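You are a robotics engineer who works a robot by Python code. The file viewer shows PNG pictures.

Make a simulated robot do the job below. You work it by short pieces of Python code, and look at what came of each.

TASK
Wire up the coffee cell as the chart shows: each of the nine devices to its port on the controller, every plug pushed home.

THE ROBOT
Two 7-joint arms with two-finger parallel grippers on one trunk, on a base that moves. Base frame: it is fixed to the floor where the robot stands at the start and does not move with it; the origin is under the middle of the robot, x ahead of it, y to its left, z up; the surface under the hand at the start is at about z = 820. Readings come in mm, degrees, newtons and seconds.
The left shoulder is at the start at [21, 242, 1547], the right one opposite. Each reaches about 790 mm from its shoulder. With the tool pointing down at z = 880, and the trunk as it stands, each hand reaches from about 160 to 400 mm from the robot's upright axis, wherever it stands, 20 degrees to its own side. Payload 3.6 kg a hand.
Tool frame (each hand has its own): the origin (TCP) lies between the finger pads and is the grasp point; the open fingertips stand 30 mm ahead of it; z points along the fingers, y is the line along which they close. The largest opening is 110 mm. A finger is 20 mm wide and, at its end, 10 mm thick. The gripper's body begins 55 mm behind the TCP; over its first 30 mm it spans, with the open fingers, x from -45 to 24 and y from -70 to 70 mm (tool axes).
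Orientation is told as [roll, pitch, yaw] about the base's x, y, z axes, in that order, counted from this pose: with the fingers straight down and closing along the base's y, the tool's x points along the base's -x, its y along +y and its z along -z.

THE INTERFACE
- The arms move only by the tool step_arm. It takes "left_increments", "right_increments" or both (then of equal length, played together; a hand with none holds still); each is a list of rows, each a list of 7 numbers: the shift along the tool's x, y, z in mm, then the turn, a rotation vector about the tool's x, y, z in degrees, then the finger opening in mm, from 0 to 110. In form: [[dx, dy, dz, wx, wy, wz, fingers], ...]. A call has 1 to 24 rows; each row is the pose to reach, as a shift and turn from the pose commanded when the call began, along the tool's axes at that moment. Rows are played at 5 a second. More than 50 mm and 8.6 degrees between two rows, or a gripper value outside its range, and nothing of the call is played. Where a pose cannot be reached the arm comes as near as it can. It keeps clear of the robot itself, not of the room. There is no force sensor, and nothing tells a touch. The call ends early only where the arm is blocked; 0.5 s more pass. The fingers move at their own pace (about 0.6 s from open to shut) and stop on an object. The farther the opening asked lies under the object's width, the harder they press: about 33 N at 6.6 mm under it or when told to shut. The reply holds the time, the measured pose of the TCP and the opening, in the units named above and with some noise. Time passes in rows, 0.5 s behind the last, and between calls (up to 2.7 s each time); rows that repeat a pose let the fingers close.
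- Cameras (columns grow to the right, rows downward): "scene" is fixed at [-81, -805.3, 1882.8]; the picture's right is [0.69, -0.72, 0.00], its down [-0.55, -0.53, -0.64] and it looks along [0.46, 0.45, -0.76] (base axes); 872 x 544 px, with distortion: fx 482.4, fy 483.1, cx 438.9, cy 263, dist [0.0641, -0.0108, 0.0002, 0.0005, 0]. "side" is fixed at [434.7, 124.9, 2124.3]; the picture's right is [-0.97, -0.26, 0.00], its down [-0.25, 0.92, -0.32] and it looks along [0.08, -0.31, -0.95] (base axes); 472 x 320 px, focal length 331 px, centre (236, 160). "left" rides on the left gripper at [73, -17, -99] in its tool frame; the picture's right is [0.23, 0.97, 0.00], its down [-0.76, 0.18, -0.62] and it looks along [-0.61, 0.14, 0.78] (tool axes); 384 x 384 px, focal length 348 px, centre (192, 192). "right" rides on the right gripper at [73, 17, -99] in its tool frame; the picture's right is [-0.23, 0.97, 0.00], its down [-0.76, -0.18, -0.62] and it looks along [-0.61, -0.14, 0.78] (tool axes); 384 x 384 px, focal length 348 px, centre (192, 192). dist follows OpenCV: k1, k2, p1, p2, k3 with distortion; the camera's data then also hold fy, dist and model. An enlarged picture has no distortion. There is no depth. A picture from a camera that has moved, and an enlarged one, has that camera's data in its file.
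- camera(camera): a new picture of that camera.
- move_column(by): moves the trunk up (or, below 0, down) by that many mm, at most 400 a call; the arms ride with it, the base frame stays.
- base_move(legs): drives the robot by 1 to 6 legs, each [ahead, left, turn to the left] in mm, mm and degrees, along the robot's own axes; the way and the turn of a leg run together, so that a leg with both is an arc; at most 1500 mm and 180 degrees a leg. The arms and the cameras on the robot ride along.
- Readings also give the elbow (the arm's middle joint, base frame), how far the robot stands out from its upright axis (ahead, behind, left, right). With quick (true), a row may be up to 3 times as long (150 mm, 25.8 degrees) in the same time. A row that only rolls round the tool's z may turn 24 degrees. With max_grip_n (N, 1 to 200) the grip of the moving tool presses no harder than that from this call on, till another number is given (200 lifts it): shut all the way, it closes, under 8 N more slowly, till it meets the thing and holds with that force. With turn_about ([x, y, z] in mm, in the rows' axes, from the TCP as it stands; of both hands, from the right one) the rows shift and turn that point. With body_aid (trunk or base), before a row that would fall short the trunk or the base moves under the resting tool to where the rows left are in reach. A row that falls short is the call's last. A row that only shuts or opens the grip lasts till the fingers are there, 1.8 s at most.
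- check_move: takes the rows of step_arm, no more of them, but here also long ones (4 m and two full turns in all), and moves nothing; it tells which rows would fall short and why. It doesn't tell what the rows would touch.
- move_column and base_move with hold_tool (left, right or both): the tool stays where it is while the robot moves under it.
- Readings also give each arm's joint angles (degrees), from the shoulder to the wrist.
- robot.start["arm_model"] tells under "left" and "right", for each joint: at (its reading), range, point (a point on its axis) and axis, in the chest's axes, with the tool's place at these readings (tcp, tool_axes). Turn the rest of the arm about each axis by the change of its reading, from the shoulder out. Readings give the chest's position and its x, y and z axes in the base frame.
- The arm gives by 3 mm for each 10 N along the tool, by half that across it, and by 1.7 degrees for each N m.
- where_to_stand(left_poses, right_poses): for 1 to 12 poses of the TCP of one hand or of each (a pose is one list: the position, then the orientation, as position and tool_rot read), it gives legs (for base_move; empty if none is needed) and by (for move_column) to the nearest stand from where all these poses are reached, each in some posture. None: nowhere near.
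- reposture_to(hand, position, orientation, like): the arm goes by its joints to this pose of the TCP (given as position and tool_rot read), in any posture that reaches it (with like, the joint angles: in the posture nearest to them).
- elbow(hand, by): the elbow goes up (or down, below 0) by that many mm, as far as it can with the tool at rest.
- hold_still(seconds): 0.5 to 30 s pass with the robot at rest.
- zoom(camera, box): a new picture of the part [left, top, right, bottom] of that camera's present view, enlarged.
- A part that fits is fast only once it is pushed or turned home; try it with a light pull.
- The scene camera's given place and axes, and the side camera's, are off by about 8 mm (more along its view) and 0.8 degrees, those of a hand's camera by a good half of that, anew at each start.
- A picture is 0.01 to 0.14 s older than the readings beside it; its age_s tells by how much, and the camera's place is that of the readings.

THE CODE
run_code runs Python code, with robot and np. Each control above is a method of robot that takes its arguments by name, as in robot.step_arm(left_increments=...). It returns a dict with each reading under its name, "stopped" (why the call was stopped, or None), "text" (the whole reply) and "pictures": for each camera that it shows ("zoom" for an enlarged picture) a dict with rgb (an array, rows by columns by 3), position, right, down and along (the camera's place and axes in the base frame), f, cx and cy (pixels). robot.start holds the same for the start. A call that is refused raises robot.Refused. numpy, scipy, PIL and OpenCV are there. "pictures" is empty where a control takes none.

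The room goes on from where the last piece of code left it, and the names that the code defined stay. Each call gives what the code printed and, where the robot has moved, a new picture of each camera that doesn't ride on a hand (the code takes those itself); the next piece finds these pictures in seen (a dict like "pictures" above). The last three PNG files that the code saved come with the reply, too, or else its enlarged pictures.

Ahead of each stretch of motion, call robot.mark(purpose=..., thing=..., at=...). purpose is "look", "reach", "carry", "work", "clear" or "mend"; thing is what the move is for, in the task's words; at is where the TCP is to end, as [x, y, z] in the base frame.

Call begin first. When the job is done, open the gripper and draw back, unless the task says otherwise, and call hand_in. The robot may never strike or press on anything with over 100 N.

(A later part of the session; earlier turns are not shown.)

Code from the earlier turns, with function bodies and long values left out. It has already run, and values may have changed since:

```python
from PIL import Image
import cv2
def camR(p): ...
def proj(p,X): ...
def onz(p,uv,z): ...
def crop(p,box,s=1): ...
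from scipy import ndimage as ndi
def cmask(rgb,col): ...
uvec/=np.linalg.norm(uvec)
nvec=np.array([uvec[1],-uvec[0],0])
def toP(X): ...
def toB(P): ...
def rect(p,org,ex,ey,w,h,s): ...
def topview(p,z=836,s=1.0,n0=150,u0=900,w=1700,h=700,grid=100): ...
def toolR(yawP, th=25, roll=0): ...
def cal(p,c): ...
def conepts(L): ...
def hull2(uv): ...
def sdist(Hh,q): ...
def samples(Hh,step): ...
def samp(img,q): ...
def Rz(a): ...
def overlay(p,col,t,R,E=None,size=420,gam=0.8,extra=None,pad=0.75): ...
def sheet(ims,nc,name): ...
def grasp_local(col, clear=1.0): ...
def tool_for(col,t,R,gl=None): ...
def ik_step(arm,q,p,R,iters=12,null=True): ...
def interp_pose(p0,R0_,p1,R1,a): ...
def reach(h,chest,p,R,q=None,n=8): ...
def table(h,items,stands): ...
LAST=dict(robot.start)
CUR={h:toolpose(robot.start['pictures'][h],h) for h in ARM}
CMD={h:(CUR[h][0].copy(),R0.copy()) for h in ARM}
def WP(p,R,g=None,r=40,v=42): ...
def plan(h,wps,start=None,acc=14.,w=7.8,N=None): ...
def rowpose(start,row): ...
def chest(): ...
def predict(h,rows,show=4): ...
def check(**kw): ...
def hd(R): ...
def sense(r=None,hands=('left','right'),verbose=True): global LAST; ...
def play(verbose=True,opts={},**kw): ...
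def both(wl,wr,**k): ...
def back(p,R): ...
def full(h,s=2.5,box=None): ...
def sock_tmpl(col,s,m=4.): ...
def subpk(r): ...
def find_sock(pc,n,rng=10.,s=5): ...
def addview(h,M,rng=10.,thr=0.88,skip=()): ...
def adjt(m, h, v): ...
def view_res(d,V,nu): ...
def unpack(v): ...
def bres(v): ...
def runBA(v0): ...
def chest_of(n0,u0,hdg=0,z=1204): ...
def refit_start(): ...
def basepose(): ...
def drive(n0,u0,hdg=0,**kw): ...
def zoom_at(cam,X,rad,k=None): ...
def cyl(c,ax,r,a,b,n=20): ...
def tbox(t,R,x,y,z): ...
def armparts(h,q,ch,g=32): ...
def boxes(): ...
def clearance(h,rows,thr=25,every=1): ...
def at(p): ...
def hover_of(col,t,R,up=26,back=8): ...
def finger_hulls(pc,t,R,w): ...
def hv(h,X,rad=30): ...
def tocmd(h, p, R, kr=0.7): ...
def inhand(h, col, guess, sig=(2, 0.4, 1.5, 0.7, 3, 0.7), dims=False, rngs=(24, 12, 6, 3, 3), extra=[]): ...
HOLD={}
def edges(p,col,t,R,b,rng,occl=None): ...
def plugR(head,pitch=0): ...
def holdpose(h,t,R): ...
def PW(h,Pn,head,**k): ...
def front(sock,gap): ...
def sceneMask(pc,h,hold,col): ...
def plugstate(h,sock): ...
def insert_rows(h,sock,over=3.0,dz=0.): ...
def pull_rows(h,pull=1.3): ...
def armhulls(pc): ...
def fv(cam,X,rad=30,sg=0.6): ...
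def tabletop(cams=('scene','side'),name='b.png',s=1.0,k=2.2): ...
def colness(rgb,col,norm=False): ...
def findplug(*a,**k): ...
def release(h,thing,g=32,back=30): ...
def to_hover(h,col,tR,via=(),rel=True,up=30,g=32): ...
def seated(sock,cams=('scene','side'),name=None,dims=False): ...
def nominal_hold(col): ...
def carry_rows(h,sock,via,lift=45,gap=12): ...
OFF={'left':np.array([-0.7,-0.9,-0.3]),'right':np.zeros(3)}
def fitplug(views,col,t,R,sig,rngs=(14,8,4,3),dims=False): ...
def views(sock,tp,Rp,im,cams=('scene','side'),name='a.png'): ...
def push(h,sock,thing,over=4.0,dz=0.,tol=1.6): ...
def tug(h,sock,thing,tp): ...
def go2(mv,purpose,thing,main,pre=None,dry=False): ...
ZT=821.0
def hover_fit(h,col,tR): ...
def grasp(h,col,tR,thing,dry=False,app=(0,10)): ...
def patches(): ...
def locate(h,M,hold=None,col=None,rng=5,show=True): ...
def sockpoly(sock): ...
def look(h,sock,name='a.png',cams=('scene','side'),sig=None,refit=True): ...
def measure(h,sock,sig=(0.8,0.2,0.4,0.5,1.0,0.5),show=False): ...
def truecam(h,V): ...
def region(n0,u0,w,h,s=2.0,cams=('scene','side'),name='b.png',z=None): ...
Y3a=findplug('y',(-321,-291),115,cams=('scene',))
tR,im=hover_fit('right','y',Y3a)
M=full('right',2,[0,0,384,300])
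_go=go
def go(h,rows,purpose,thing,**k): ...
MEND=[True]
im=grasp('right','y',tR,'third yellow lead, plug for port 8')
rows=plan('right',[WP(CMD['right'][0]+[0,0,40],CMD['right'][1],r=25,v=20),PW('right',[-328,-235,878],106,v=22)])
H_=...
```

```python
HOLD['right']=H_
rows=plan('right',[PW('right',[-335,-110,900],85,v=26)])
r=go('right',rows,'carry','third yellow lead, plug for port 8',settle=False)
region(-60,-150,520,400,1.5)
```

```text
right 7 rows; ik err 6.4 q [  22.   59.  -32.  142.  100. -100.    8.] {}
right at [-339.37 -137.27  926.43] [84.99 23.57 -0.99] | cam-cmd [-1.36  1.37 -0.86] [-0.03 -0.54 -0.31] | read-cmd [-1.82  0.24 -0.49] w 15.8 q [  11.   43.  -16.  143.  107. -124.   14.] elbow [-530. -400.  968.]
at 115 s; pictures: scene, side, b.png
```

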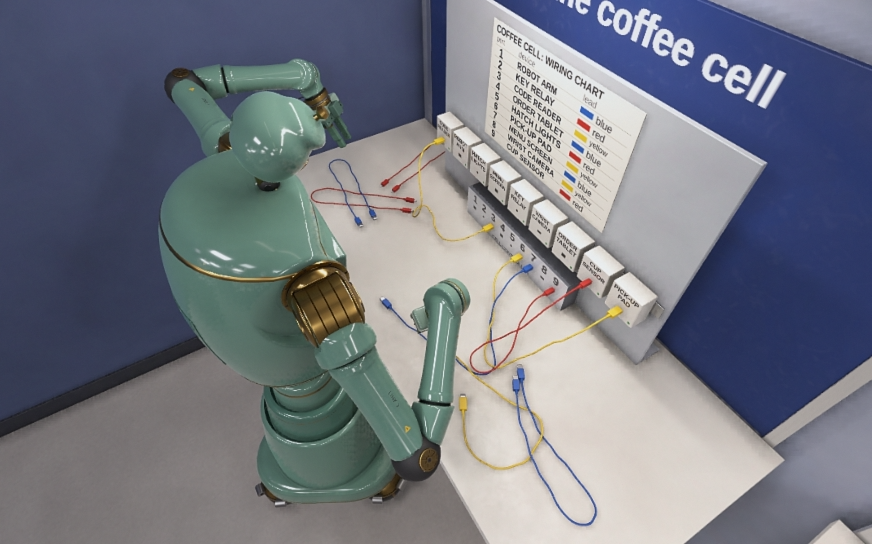

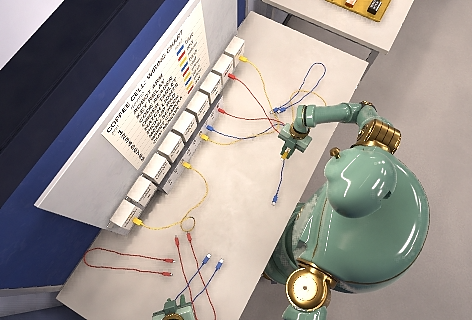

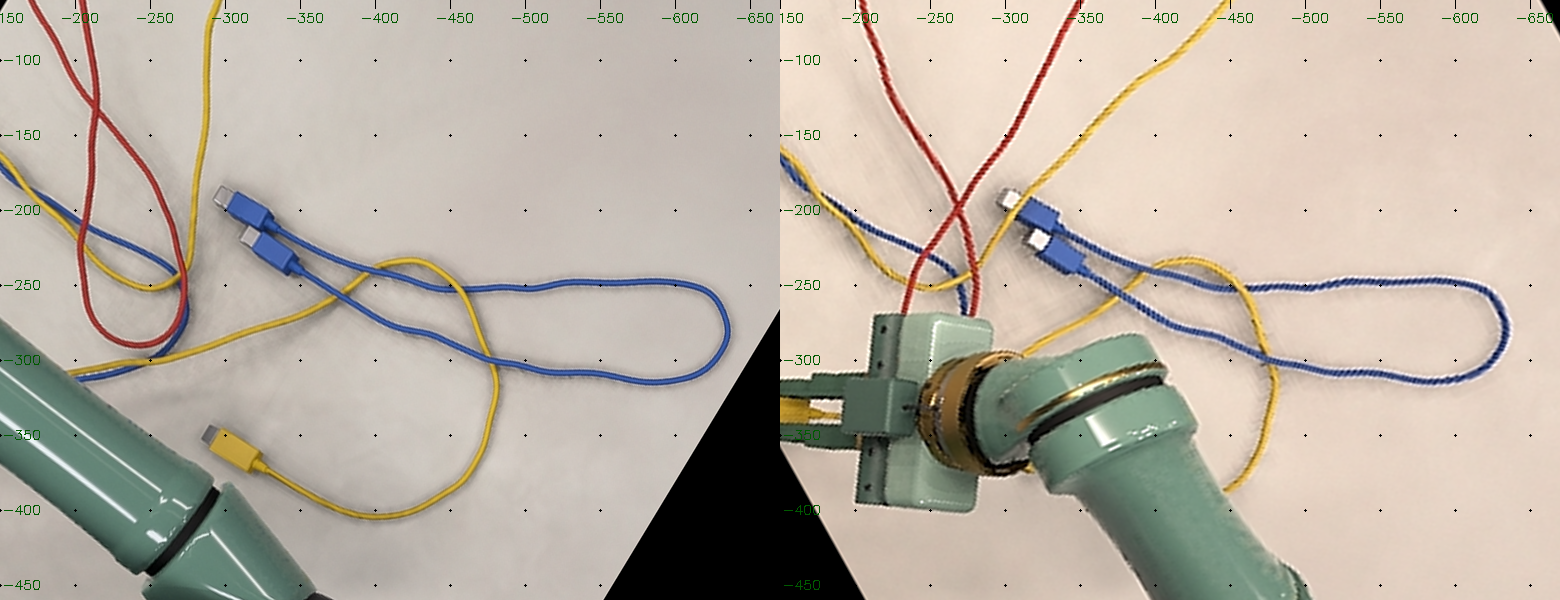

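```python
OFF['right']=np.array([-2.0,1.0,1.3])
rows=carry_rows('right','P8',[PW('right',[-210,-125,925],35,r=80,v=32),PW('right',[-85,-137,888],2,r=25,v=30)],lift=0)
r=go('right',rows,'carry','third yellow lead, plug for port 8')
look('right','P8');
region(-60,-150,520,400,1.5)
```

```text
right 20 rows; ik err 4.9 q [ 62.  32. -61.  89.  72. -97.  77.] {}
right at [ -49.2  -137.45  894.99] [ 0.01 23.91 -0.36] | cam-cmd [-1.49  1.42 -1.58] [-0.06 -0.49 -0.03] | read-cmd [-1.1   0.39  0.03] w 15.8 q [  46.   18.  -33.   90.   60. -113.   68.] elbow [-367. -274.  980.]
locate [('P7d', 0.99), ('P8', 0.99), ('P8d', 0.99), ('txt0', 0.98), ('txt1', 0.95)] shift(n,u,z) [-0.96  0.93  2.77] [ 0.18 -0.05  0.04] sd [0.31 0.2  0.2 ] res 1.1
in-hand change [ 0.38  0.27 -0.04 -0.33 -0.11  0.14] n [52] med 0.39
P8 front-socket [-21.13   1.35   0.22] tip [-12.13   1.37   0.32] yaw,pitch(up),roll [ 0.15  0.62 -0.08] | est-cmd [-2.75  1.95  1.3 ]
at 120 s; pictures: scene, side, a.png, b.png
```

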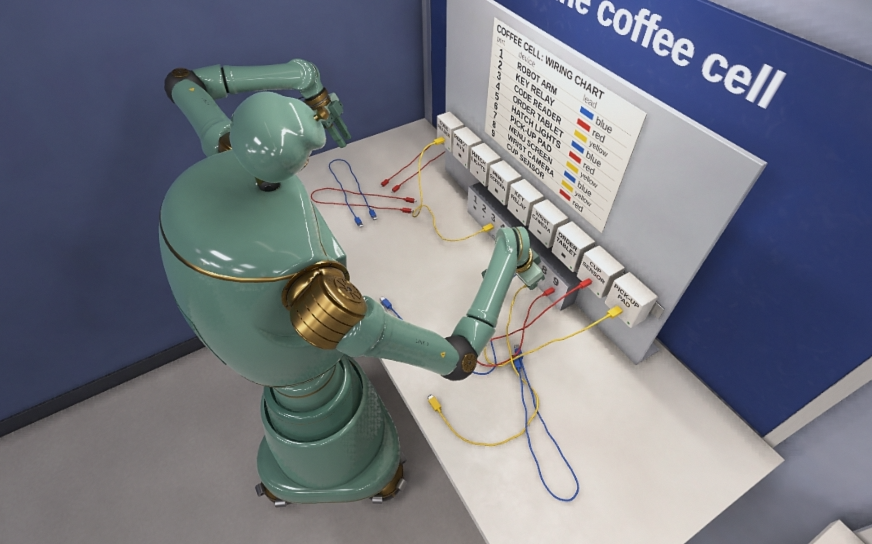

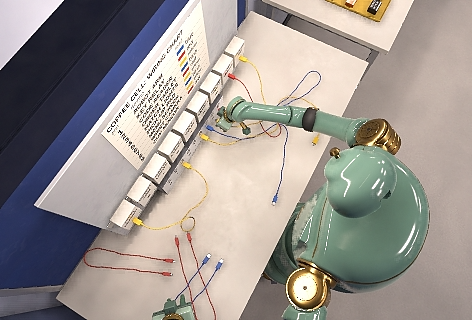

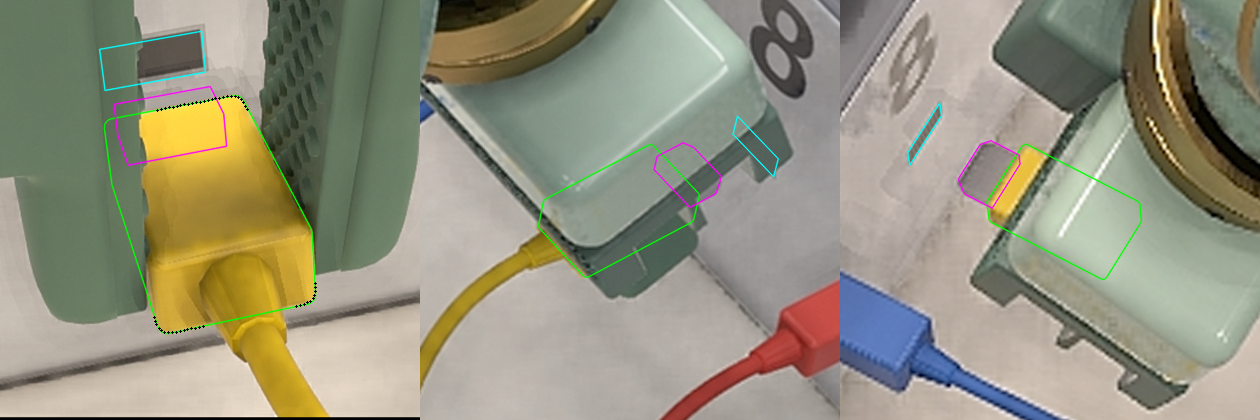

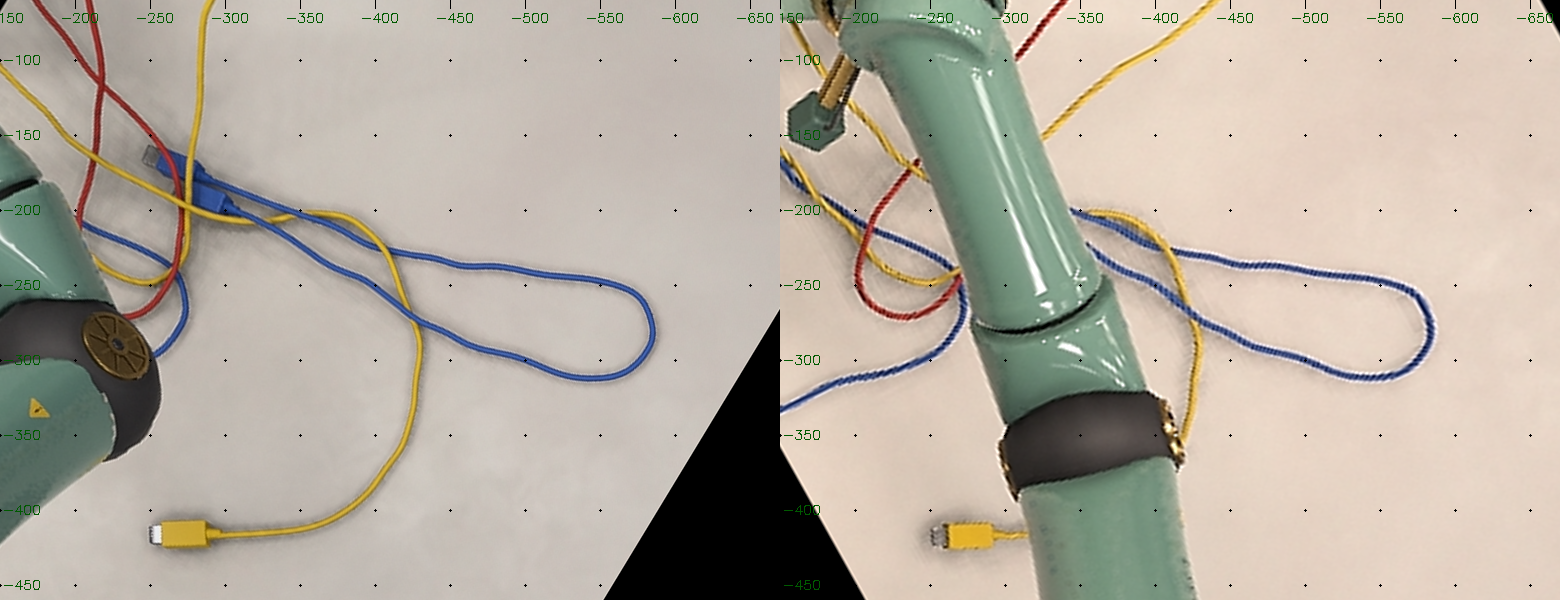

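```python
push('right','P8','yellow plug into port 8')
a=zoom_at('scene',toB([-220,-310,830]),150); b=zoom_at('side',toB([-220,-310,830]),150)
Image.fromarray(np.hstack([a['rgb'],cv2.resize(b['rgb'],(804,545),interpolation=cv2.INTER_CUBIC)[:a['rgb'].shape[0]]])).save('b.png')
```

```text
right 7 rows; ik err 0.0 q [  56.   23.  -45.   81.   66. -104.   68.] {('fing', 'ctrl'): (1.4, 6)}
in-hand change [-0.44 -0.13 -0.05 -0.08  0.2   0.24] n [51] med 0.18
P8 front-socket [-0.52 -0.44  0.91] tip [ 8.48 -0.38  0.78] yaw,pitch(up),roll [ 0.43 -0.82  0.16] | est-cmd [-6.53  1.43  2.57]
arm gave [-3.78 -0.52  1.27]
in-hand change [-0.46 -0.15 -0.04 -0.07  0.2   0.21] n [52] med 0.21
P8 front-socket [-0.39 -0.43  0.8 ] tip [ 8.61 -0.38  0.72] yaw,pitch(up),roll [ 0.34 -0.51  0.15] | est-cmd [-1.25  2.02  1.03]
plug moved [ 0.14  0.01 -0.12] arm gave [ 1.5   0.07 -0.28]
FAST
at 122 s; pictures: scene, side, a.png, b.png
```

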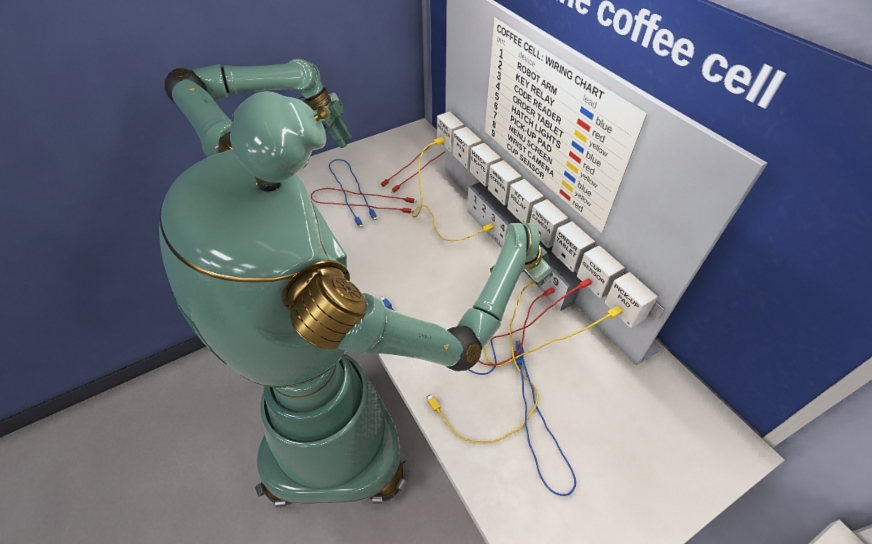

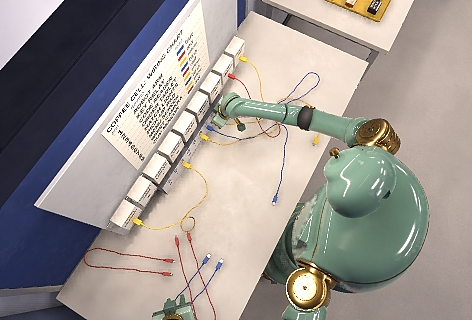

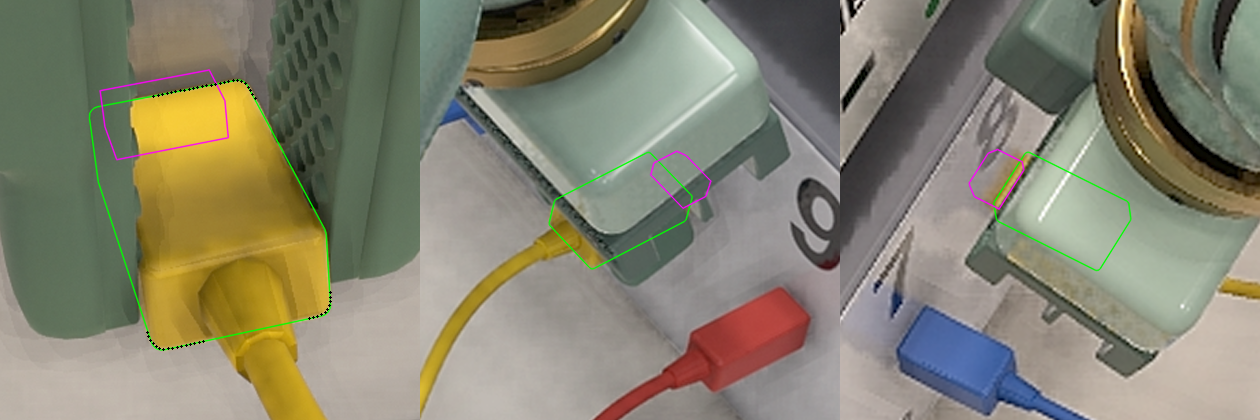

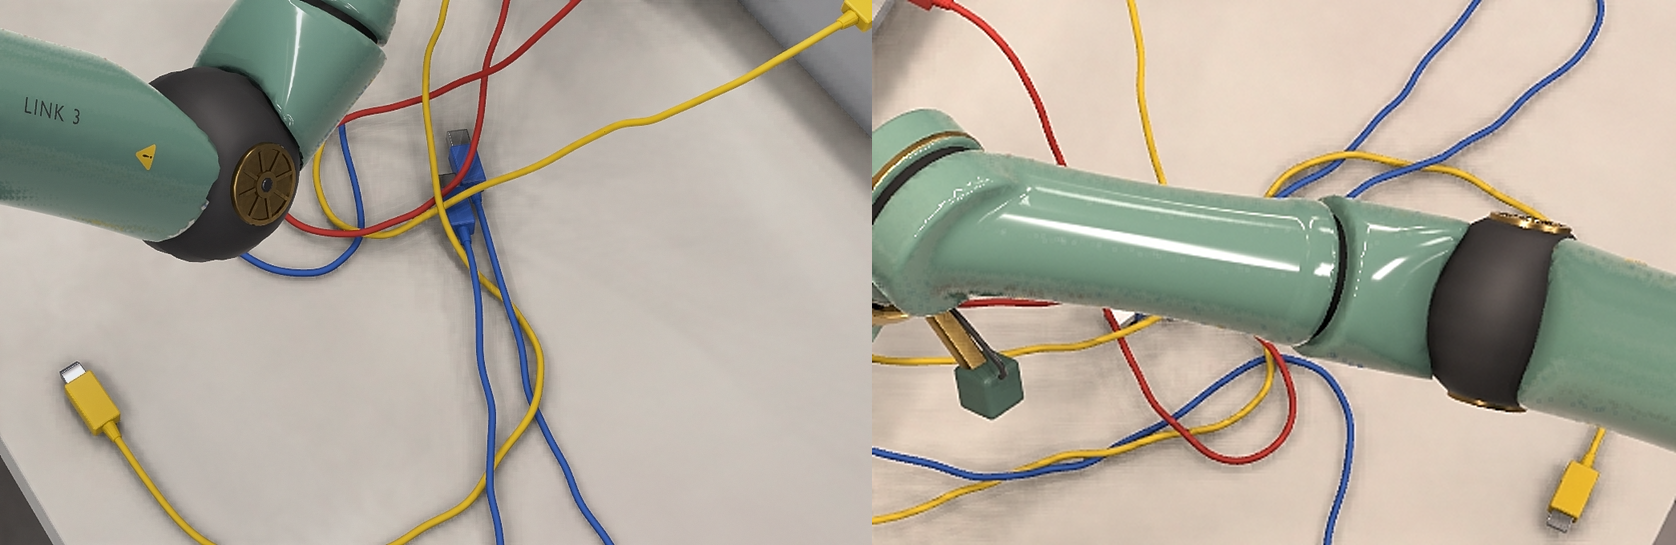

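```python
region(-100,-380,600,380,1.4)
def cablepts(col,cam,X,rad):
    z=zoom_at(cam,X,rad); pc=cal(z,cam); s=4; im=rect(pc,X+nvec*rad+uvec*rad,-uvec,-nvec,2*rad,2*rad,s); m=cmask(im,col)
    m=ndi.binary_opening(m,iterations=2); dt=ndi.distance_transform_edt(m); yy,xx=np.nonzero((dt>=ndi.maximum_filter(dt,3)-0.5)&(dt>4))
    return toP(X)[:2]+np.c_[rad-(yy+.5)/s,rad-(xx+.5)/s]
for cam in ('scene','side'):
    P=cablepts('b',cam,toB([-290,-560,ZT+2.2]),70)
    for a in (0,10,20):
        d=np.array([-np.sin(np.radians(a)),-np.cos(np.radians(a))]); k=P@d; sel=P[k>k.max()-1.0]; print(cam,a,sel.mean(0),len(sel))
```

```text
scene 0 [-279.1  -574.48] 53
scene 10 [-283.29 -574.05] 60
scene 20 [-287.47 -572.93] 65
side 0 [-279.36 -574.27] 56
side 10 [-282.64 -574.05] 52
side 20 [-286.36 -573.08] 48
at 122 s; pictures: b.png
```

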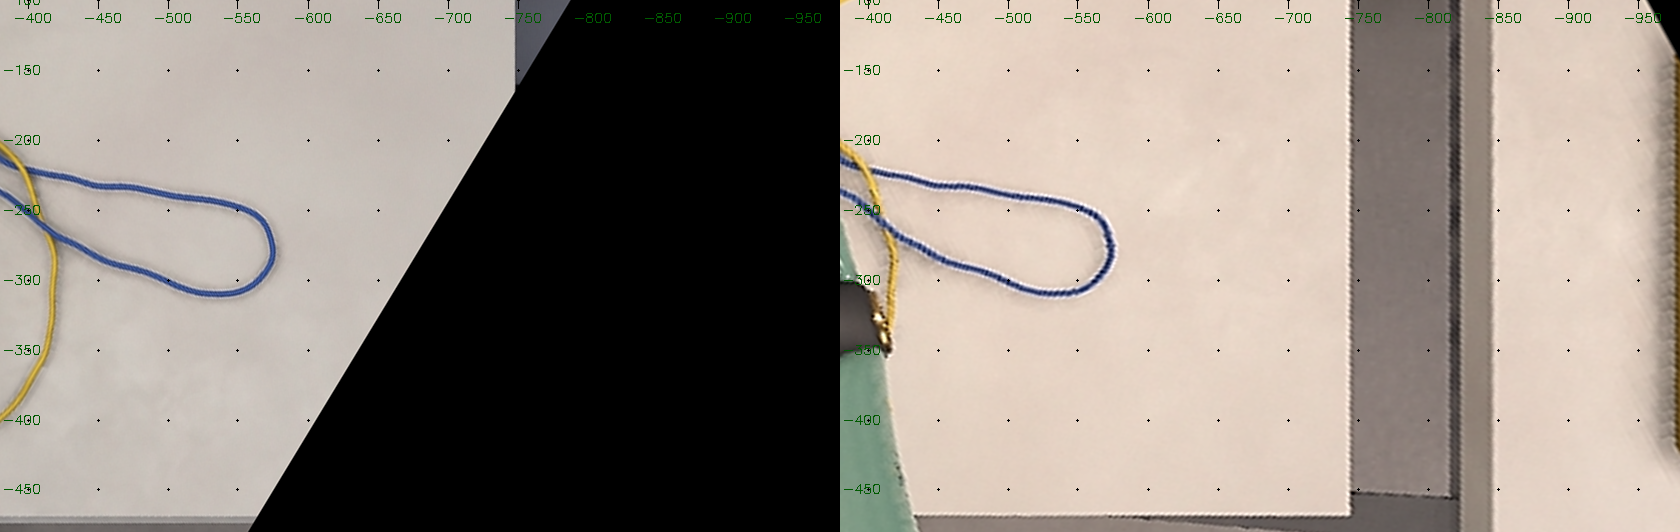

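```python
pS=cal(robot.zoom(camera='scene',box=[700,436,872,544])['pictures']['zoom'],'scene'); Image.fromarray(pS['rgb']).resize((436,272)).save('c.png')
AP=toB([-283,-574,850.]); RA=toolR(-10,0)
pre,w0=release('right','',28)
rows=np.vstack([pre,plan('right',[w0,WP(toB([-185,-190,1010]),toolR(0,20),r=80),WP(toB([-280,-470,975]),toolR(-8,5),r=80),WP(AP+[0,0,45],RA,g=24,r=20),WP(AP+[0,0,20],RA,v=22)])])
go('right',rows,'','',dry=True)
test=plan('right',[WP(toB([-280,-470,975]),toolR(-8,5)),WP(AP,RA),WP(toB([-295,-785,885]),toolR(-5,0,-32))],N=24); clearance('right',test); print(check(right=test))
```

```text
right 21 rows; ik err 0.0 q [ 41.  88. -58.  79. 115. -77.  22.] {('bump', 'WRIST'): (12.8, 0), ('bump', 'ORDER'): (12.9, 0), ('fing', 'ctrl'): (6.6, 0), ('fing', 'plugP7'): (15.2, 0), ('fing', 'plugP9'): (10.6, 0), ('fing', 'plugP8'): (-5.7, 0), ('fing', 'table'): (19.0, 20)}
every row is in reach
right 24 rows; ik err 0.0 q [ 46.  69. -39.  33.  70. -70.  -7.] {('bump', 'WRIST'): (16.5, 0), ('bump', 'ORDER'): (16.6, 0), ('fing', 'ctrl'): (11.3, 0), ('fing', 'plugP7'): (20.6, 0), ('fing', 'plugP9'): (-2.4, 1), ('fing', 'plugP8'): (-5.5, 0), ('fing', 'table'): (4.1, 17)}
every row is in reach
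at 122 s; pictures: scene, side, c.png
```

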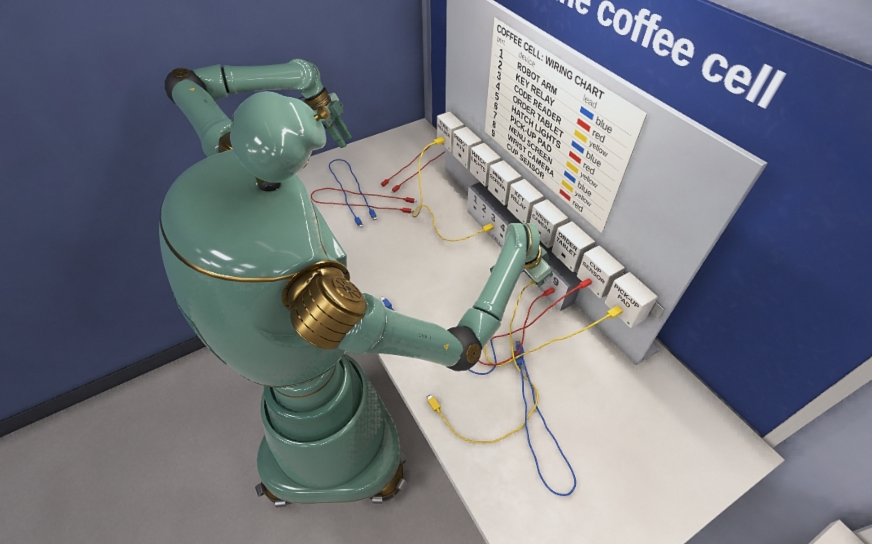

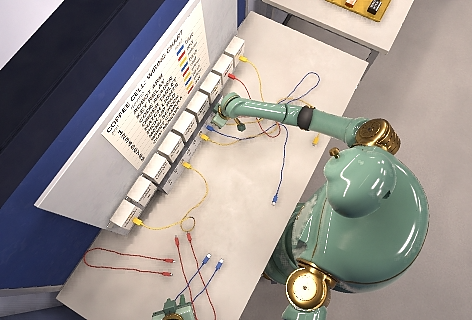

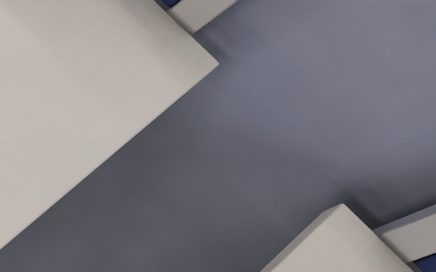

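```python
print('next table corner',toP(onz(pS,np.array([686.,406]),ZT)),'ours',toP(onz(pS,np.array([437.,128]),ZT)))
r=go('right',rows,'reach','right blue lead, its bend, to unhook it')
ims=seated('P8')
z=zoom_at('right',toB([-283,-574,ZT+2.2]),45); pc=cal(z,'right')
P=cablepts('b','right',toB([-283,-574,ZT+2.2-1.1]),25); d=np.array([-np.sin(np.radians(10)),-np.cos(np.radians(10))]); k=P@d; sel=P[k>k.max()-1.0].mean(0); print('bend by hand camera',sel)
sheet(ims+[cv2.resize(z['rgb'][::-1,::-1],(420,420))],3,'a.png')
```

```text
next table corner [ 133.51 -864.67  821.  ] ours [ 147.07 -747.26  821.  ]
right 21 rows; ik err 0.0 q [ 41.  88. -58.  79. 115. -77.  22.] {('bump', 'WRIST'): (12.8, 0), ('bump', 'ORDER'): (12.9, 0), ('fing', 'ctrl'): (6.6, 0), ('fing', 'plugP7'): (15.2, 0), ('fing', 'plugP9'): (10.6, 0), ('fing', 'plugP8'): (-5.7, 0), ('fing', 'table'): (19.0, 20)}
right at [-284.36 -572.47  867.9 ] [-10.06   0.37   0.28] | cam-cmd [-0.94  1.82 -2.1 ] [ 0.1  -0.45 -0.06] | read-cmd [-0.76  2.22 -2.3 ] w 24.8 q [  11.   49.   26.   79.   90. -131.   32.] elbow [-535. -433. 1007.]
P8 seat offset [-0.09 -0.31  0.52 -0.66  0.46 -0.    0.   -0.    0.  ] sd [0.12 0.14 0.24] n [121, 79]
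bend by hand camera [-282.45 -576.43]
at 127 s; pictures: scene, side, a.png
```

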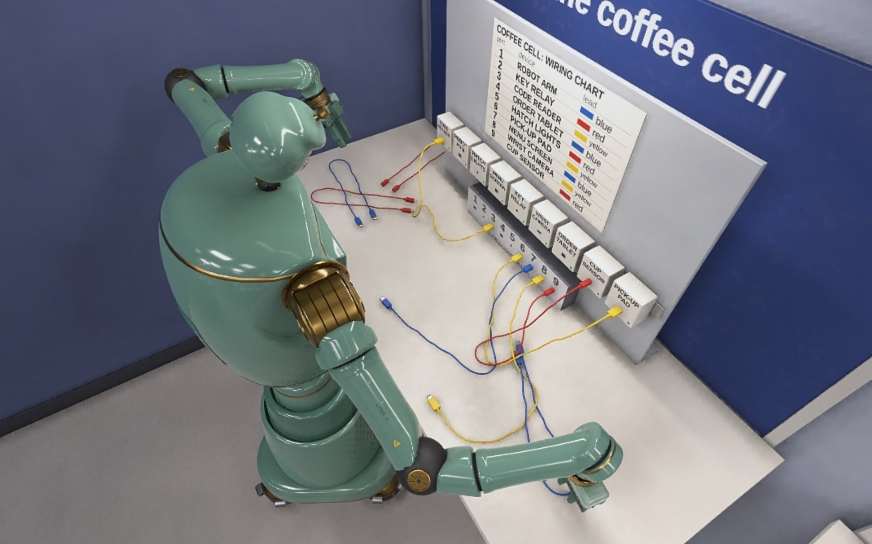

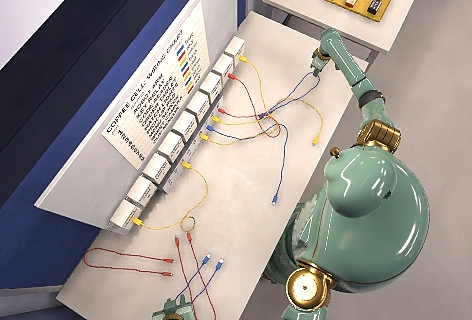

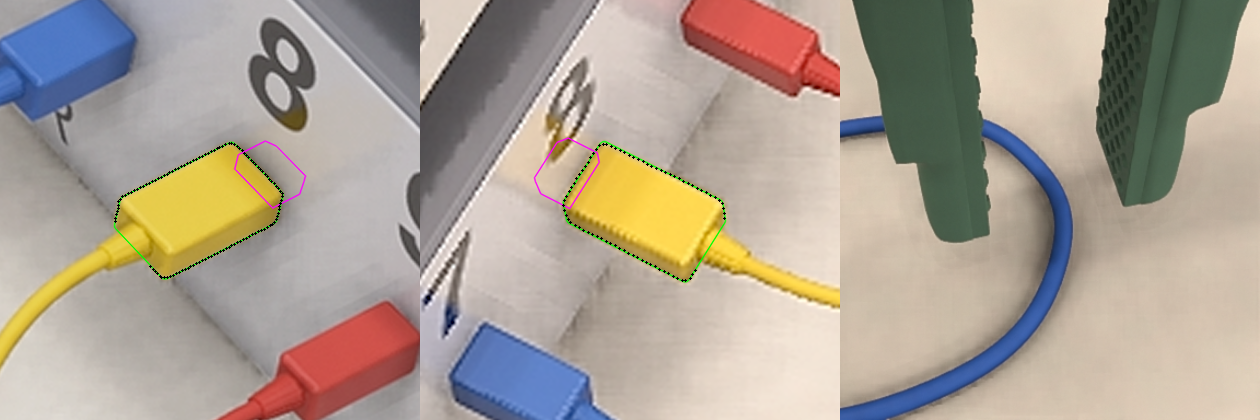

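```python
p=CMD['right'][0]+(toB([-282.6,-575.5,849.6])-CUR['right'][0])
rows=plan('right',[WP(p,CMD['right'][1],v=9)],acc=8); rows=np.vstack([rows,rows[-1],np.r_[rows[-1][:6],0]])
r=go('right',rows,'reach','right blue lead, its bend, to unhook it',settle=False)
if LAST['right_width']>2:
    rows=plan('right',[WP(toB([-286,-590,875]),toolR(-10,0,-3),r=15,v=14),WP(toB([-292,-690,905]),toolR(-8,0,-17),v=18)])
    r=go('right',rows,'work','draw the blue lead out of the yellow one',settle=False)
region(-100,-180,460,360,1.8)
```

```text
right 5 rows; ik err 0.0 q [   6.   60.   12.   75.   95. -111.   28.] {('fing', 'table'): (0.7, 2)}
right at [-283.28 -576.67  849.53] [-10.     0.45   0.19] | cam-cmd [-1.89  0.86 -2.18] [-0.02 -0.49 -0.  ] | read-cmd [-1.41  0.19 -1.6 ] w 2.9 q [  12.   48.   25.   76.   86. -127.   28.] elbow [-532. -426. 1005.]
right 9 rows; ik err 0.0 q [  15.   70.    3.   63.   83. -102.   14.] {('fing', 'table'): (6.9, 0)}
right at [-294.7  -687.64  903.05] [ -8.18   0.44 -17.  ] | cam-cmd [-2.03  2.96 -1.95] [-0.16 -0.41 -0.18] | read-cmd [-2.04  2.76 -2.2 ] w 2.9 q [  18.   58.   20.   64.   70. -113.   11.] elbow [-517. -458. 1052.]
at 131 s; pictures: scene, side, b.png
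```

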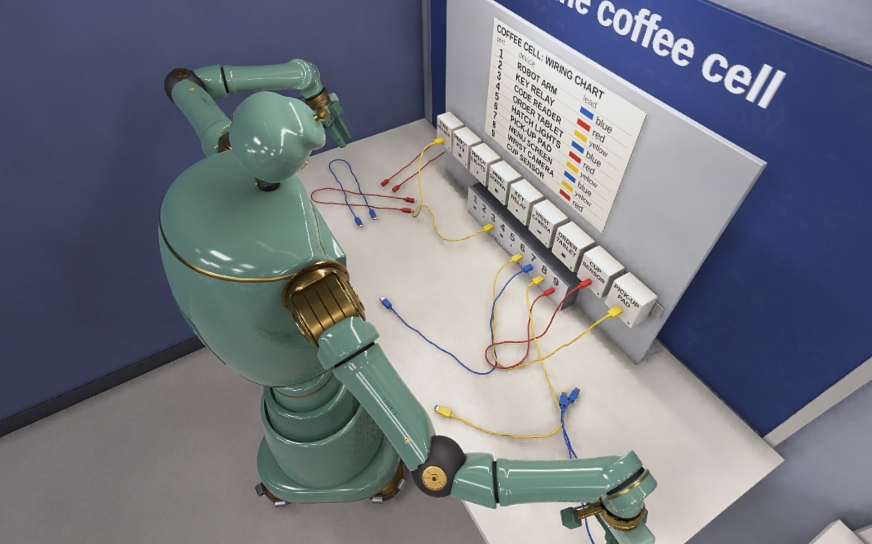

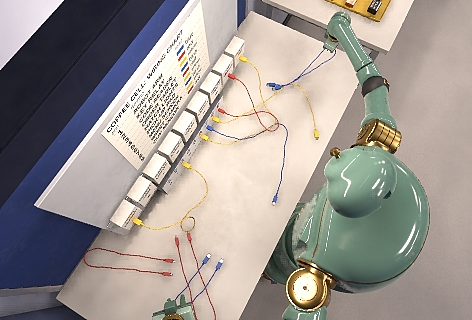

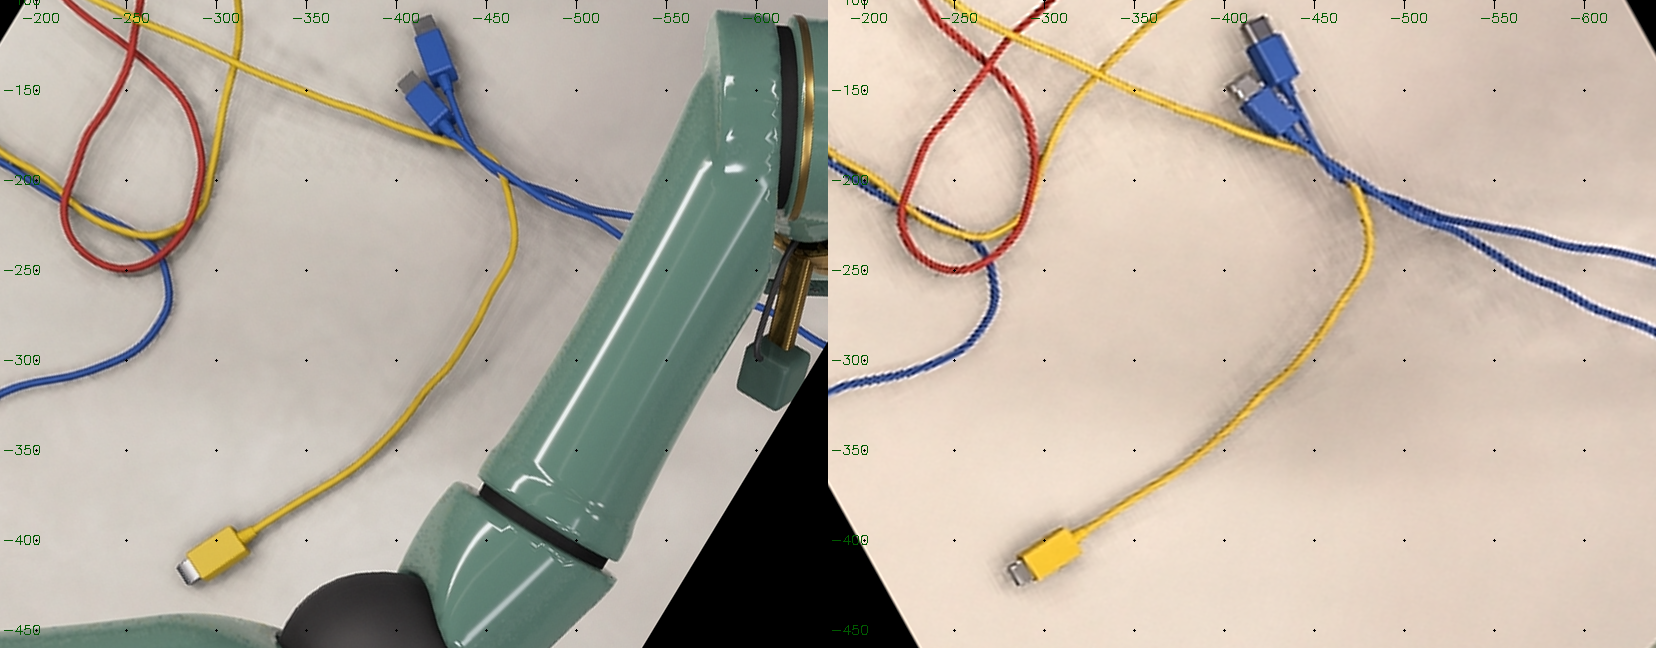

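```python
def closeup(X,rad=60,name='a.png',cams=('scene','side'),size=(700,437)):
    ims=[]
    for c in cams:
        z=zoom_at(c,X,rad); pc=cal(z,c); uv=proj(pc,X); k=pc['f']*rad/((X-pc['position'])@camR(pc)[2]); 
        ims.append(np.array(crop(z,[uv[0]-k,uv[1]-k,uv[0]-k+2*int(k),uv[1]-k+2*int(k)]).resize((size[0],size[0]),Image.BICUBIC)))
    sheet(ims,len(ims),name)
closeup(toB([-180,-445,830]),80,size=(800,800))
```

```text
at 131 s; pictures: a.png
```

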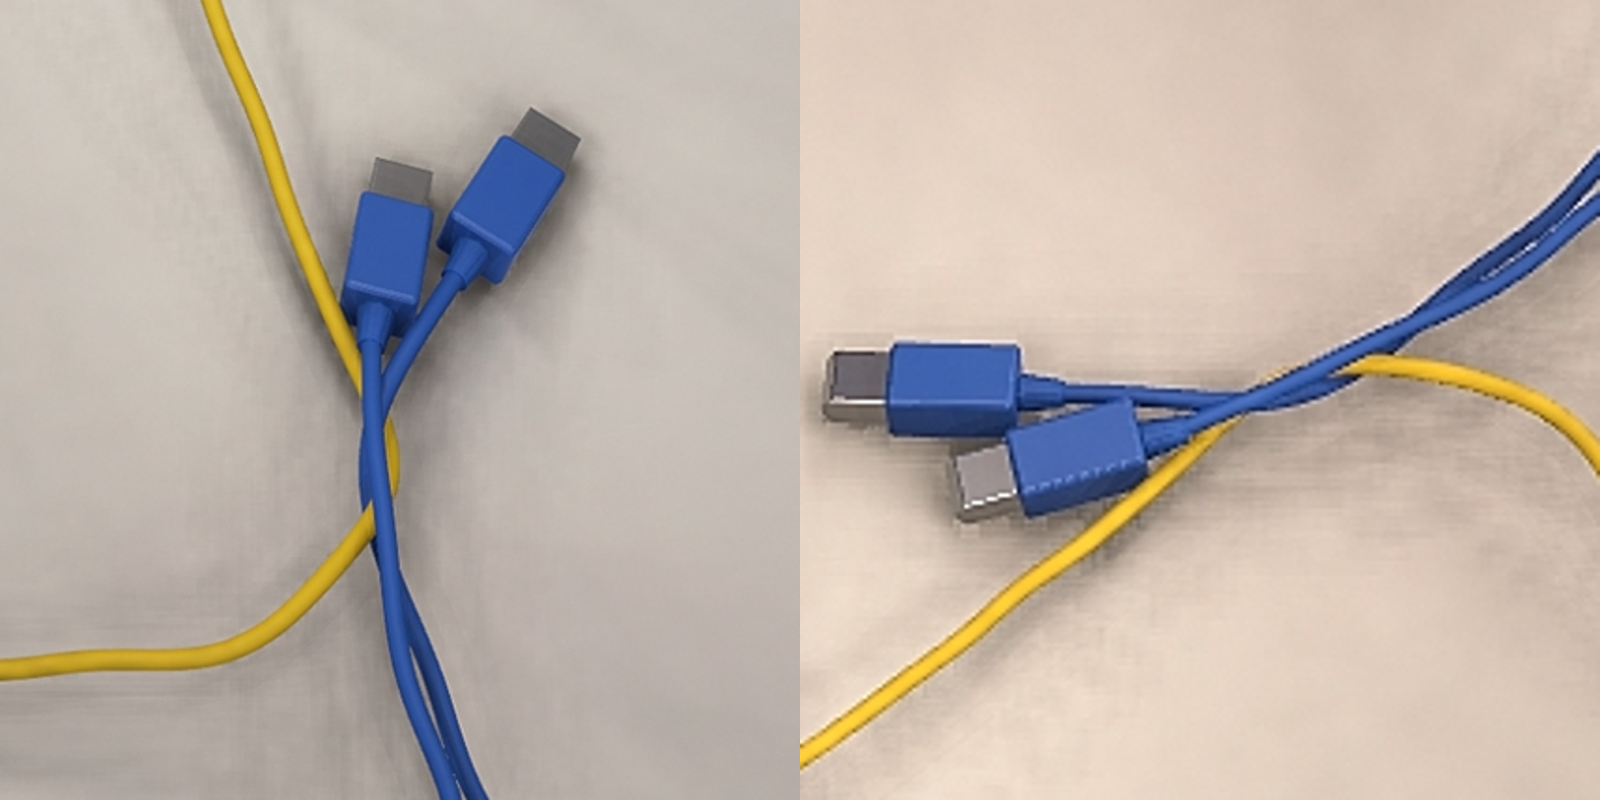

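```python
rows=plan('right',[WP(toB([-298,-782,925]),toolR(-5,0,-32),v=16)])
r=go('right',rows,'work','draw the blue lead out of the yellow one',settle=False)
region(-80,-230,460,380,1.8)
```

```text
right 7 rows; ik err 0.0 q [ 33.  65.   1.  43.  53. -86.  -8.] {}
right at [-302.11 -780.14  923.08] [ -5.06   0.37 -31.96] | cam-cmd [-3.52  2.82 -1.92] [-0.08 -0.37 -0.06] | read-cmd [-3.69  1.49 -1.8 ] w 2.9 q [ 30.  64.   7.  46.  51. -88.  -8.] elbow [-495. -471. 1086.]
at 133 s; pictures: scene, side, b.png
```

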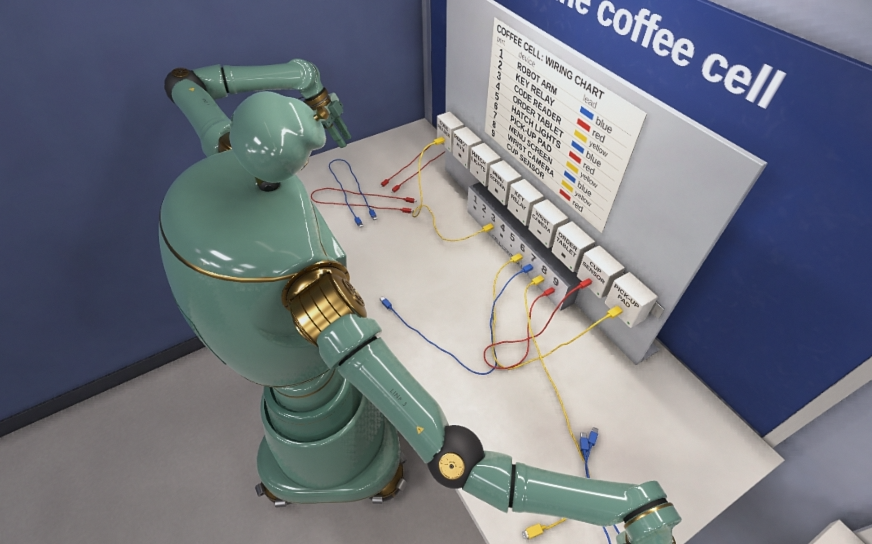

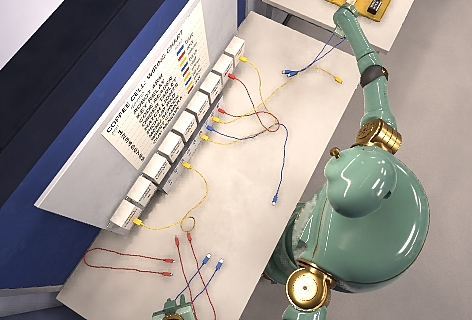

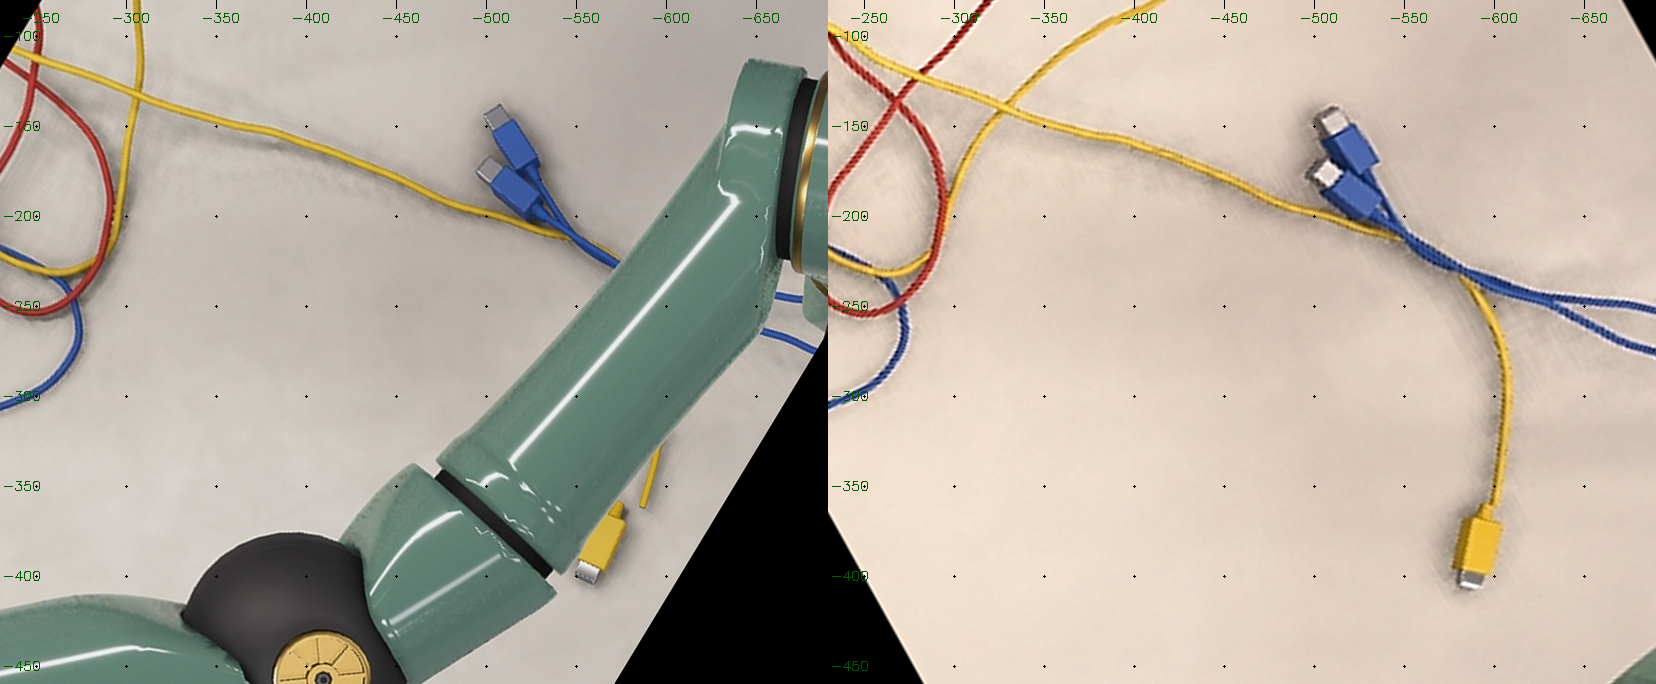

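```python
region(-80,-330,420,400,1.9)
closeup(toB([-215,-555,830]),80,size=(700,700))
```

```text
at 133 s; pictures: b.png, a.png
```

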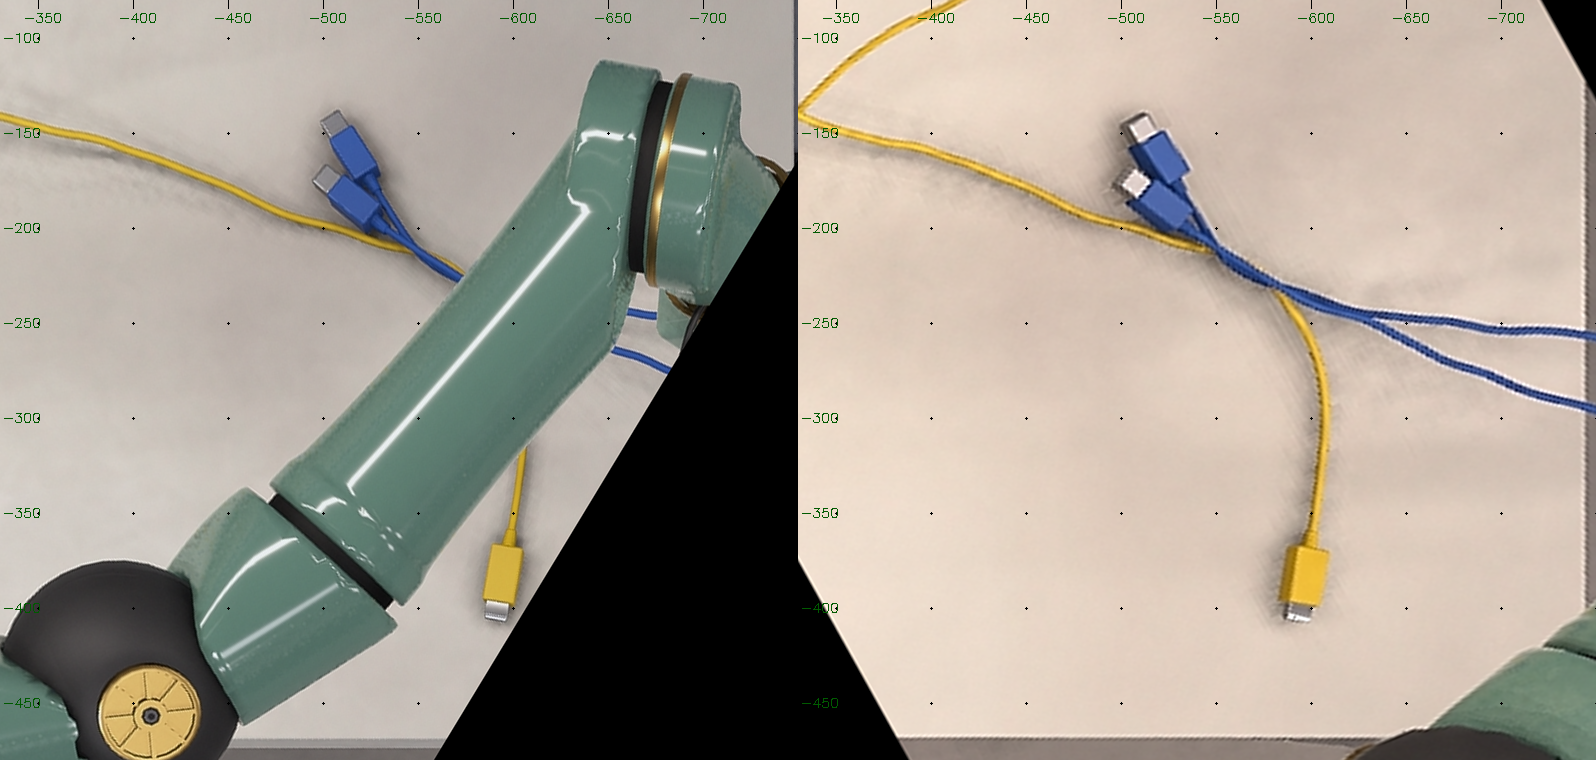

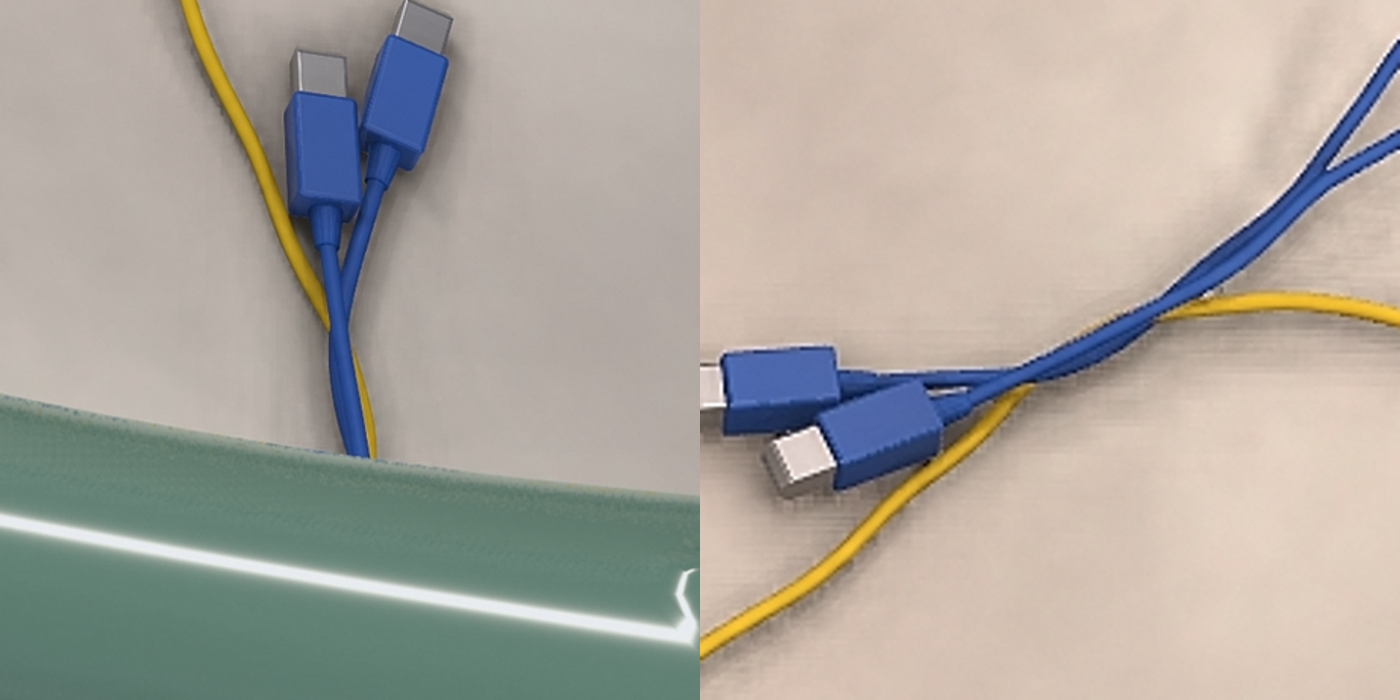

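```python
rows=plan('right',[WP(toB([-285,-745,1080]),toolR(-5,5,-48),r=80,v=24),WP(toB([-250,-640,1235]),toolR(-5,10,-60),v=22)])
go('right',rows,'','',dry=True,settle=False)
r=go('right',rows,'work','lift the blue lead out of the yellow one',settle=True)
a=zoom_at('scene',toB([-240,-540,930]),190); b=zoom_at('side',toB([-240,-540,930]),210)
Image.fromarray(np.hstack([a['rgb'],cv2.resize(b['rgb'],(804,545),interpolation=cv2.INTER_CUBIC)[:a['rgb'].shape[0]]])).save('b.png')
```

```text
right 17 rows; ik err 0.0 q [   7.   95.   19.   99.   81. -127.   38.] {}
every row is in reach
right 18 rows; ik err 0.0 q [   8.   96.   17.   99.   81. -127.   38.] {}
right at [-254.62 -640.68 1232.2 ] [  3.19   5.42 -60.14] | cam-cmd [-4.64  0.49 -2.8 ] [ 0.15 -0.48 -0.47] | read-cmd [-4.24  1.25 -2.7 ] w 2.9 q [  41.   76.    2.  100.   72. -144.   32.] elbow [-507. -494. 1157.]
at 137 s; pictures: scene, side, b.png
```

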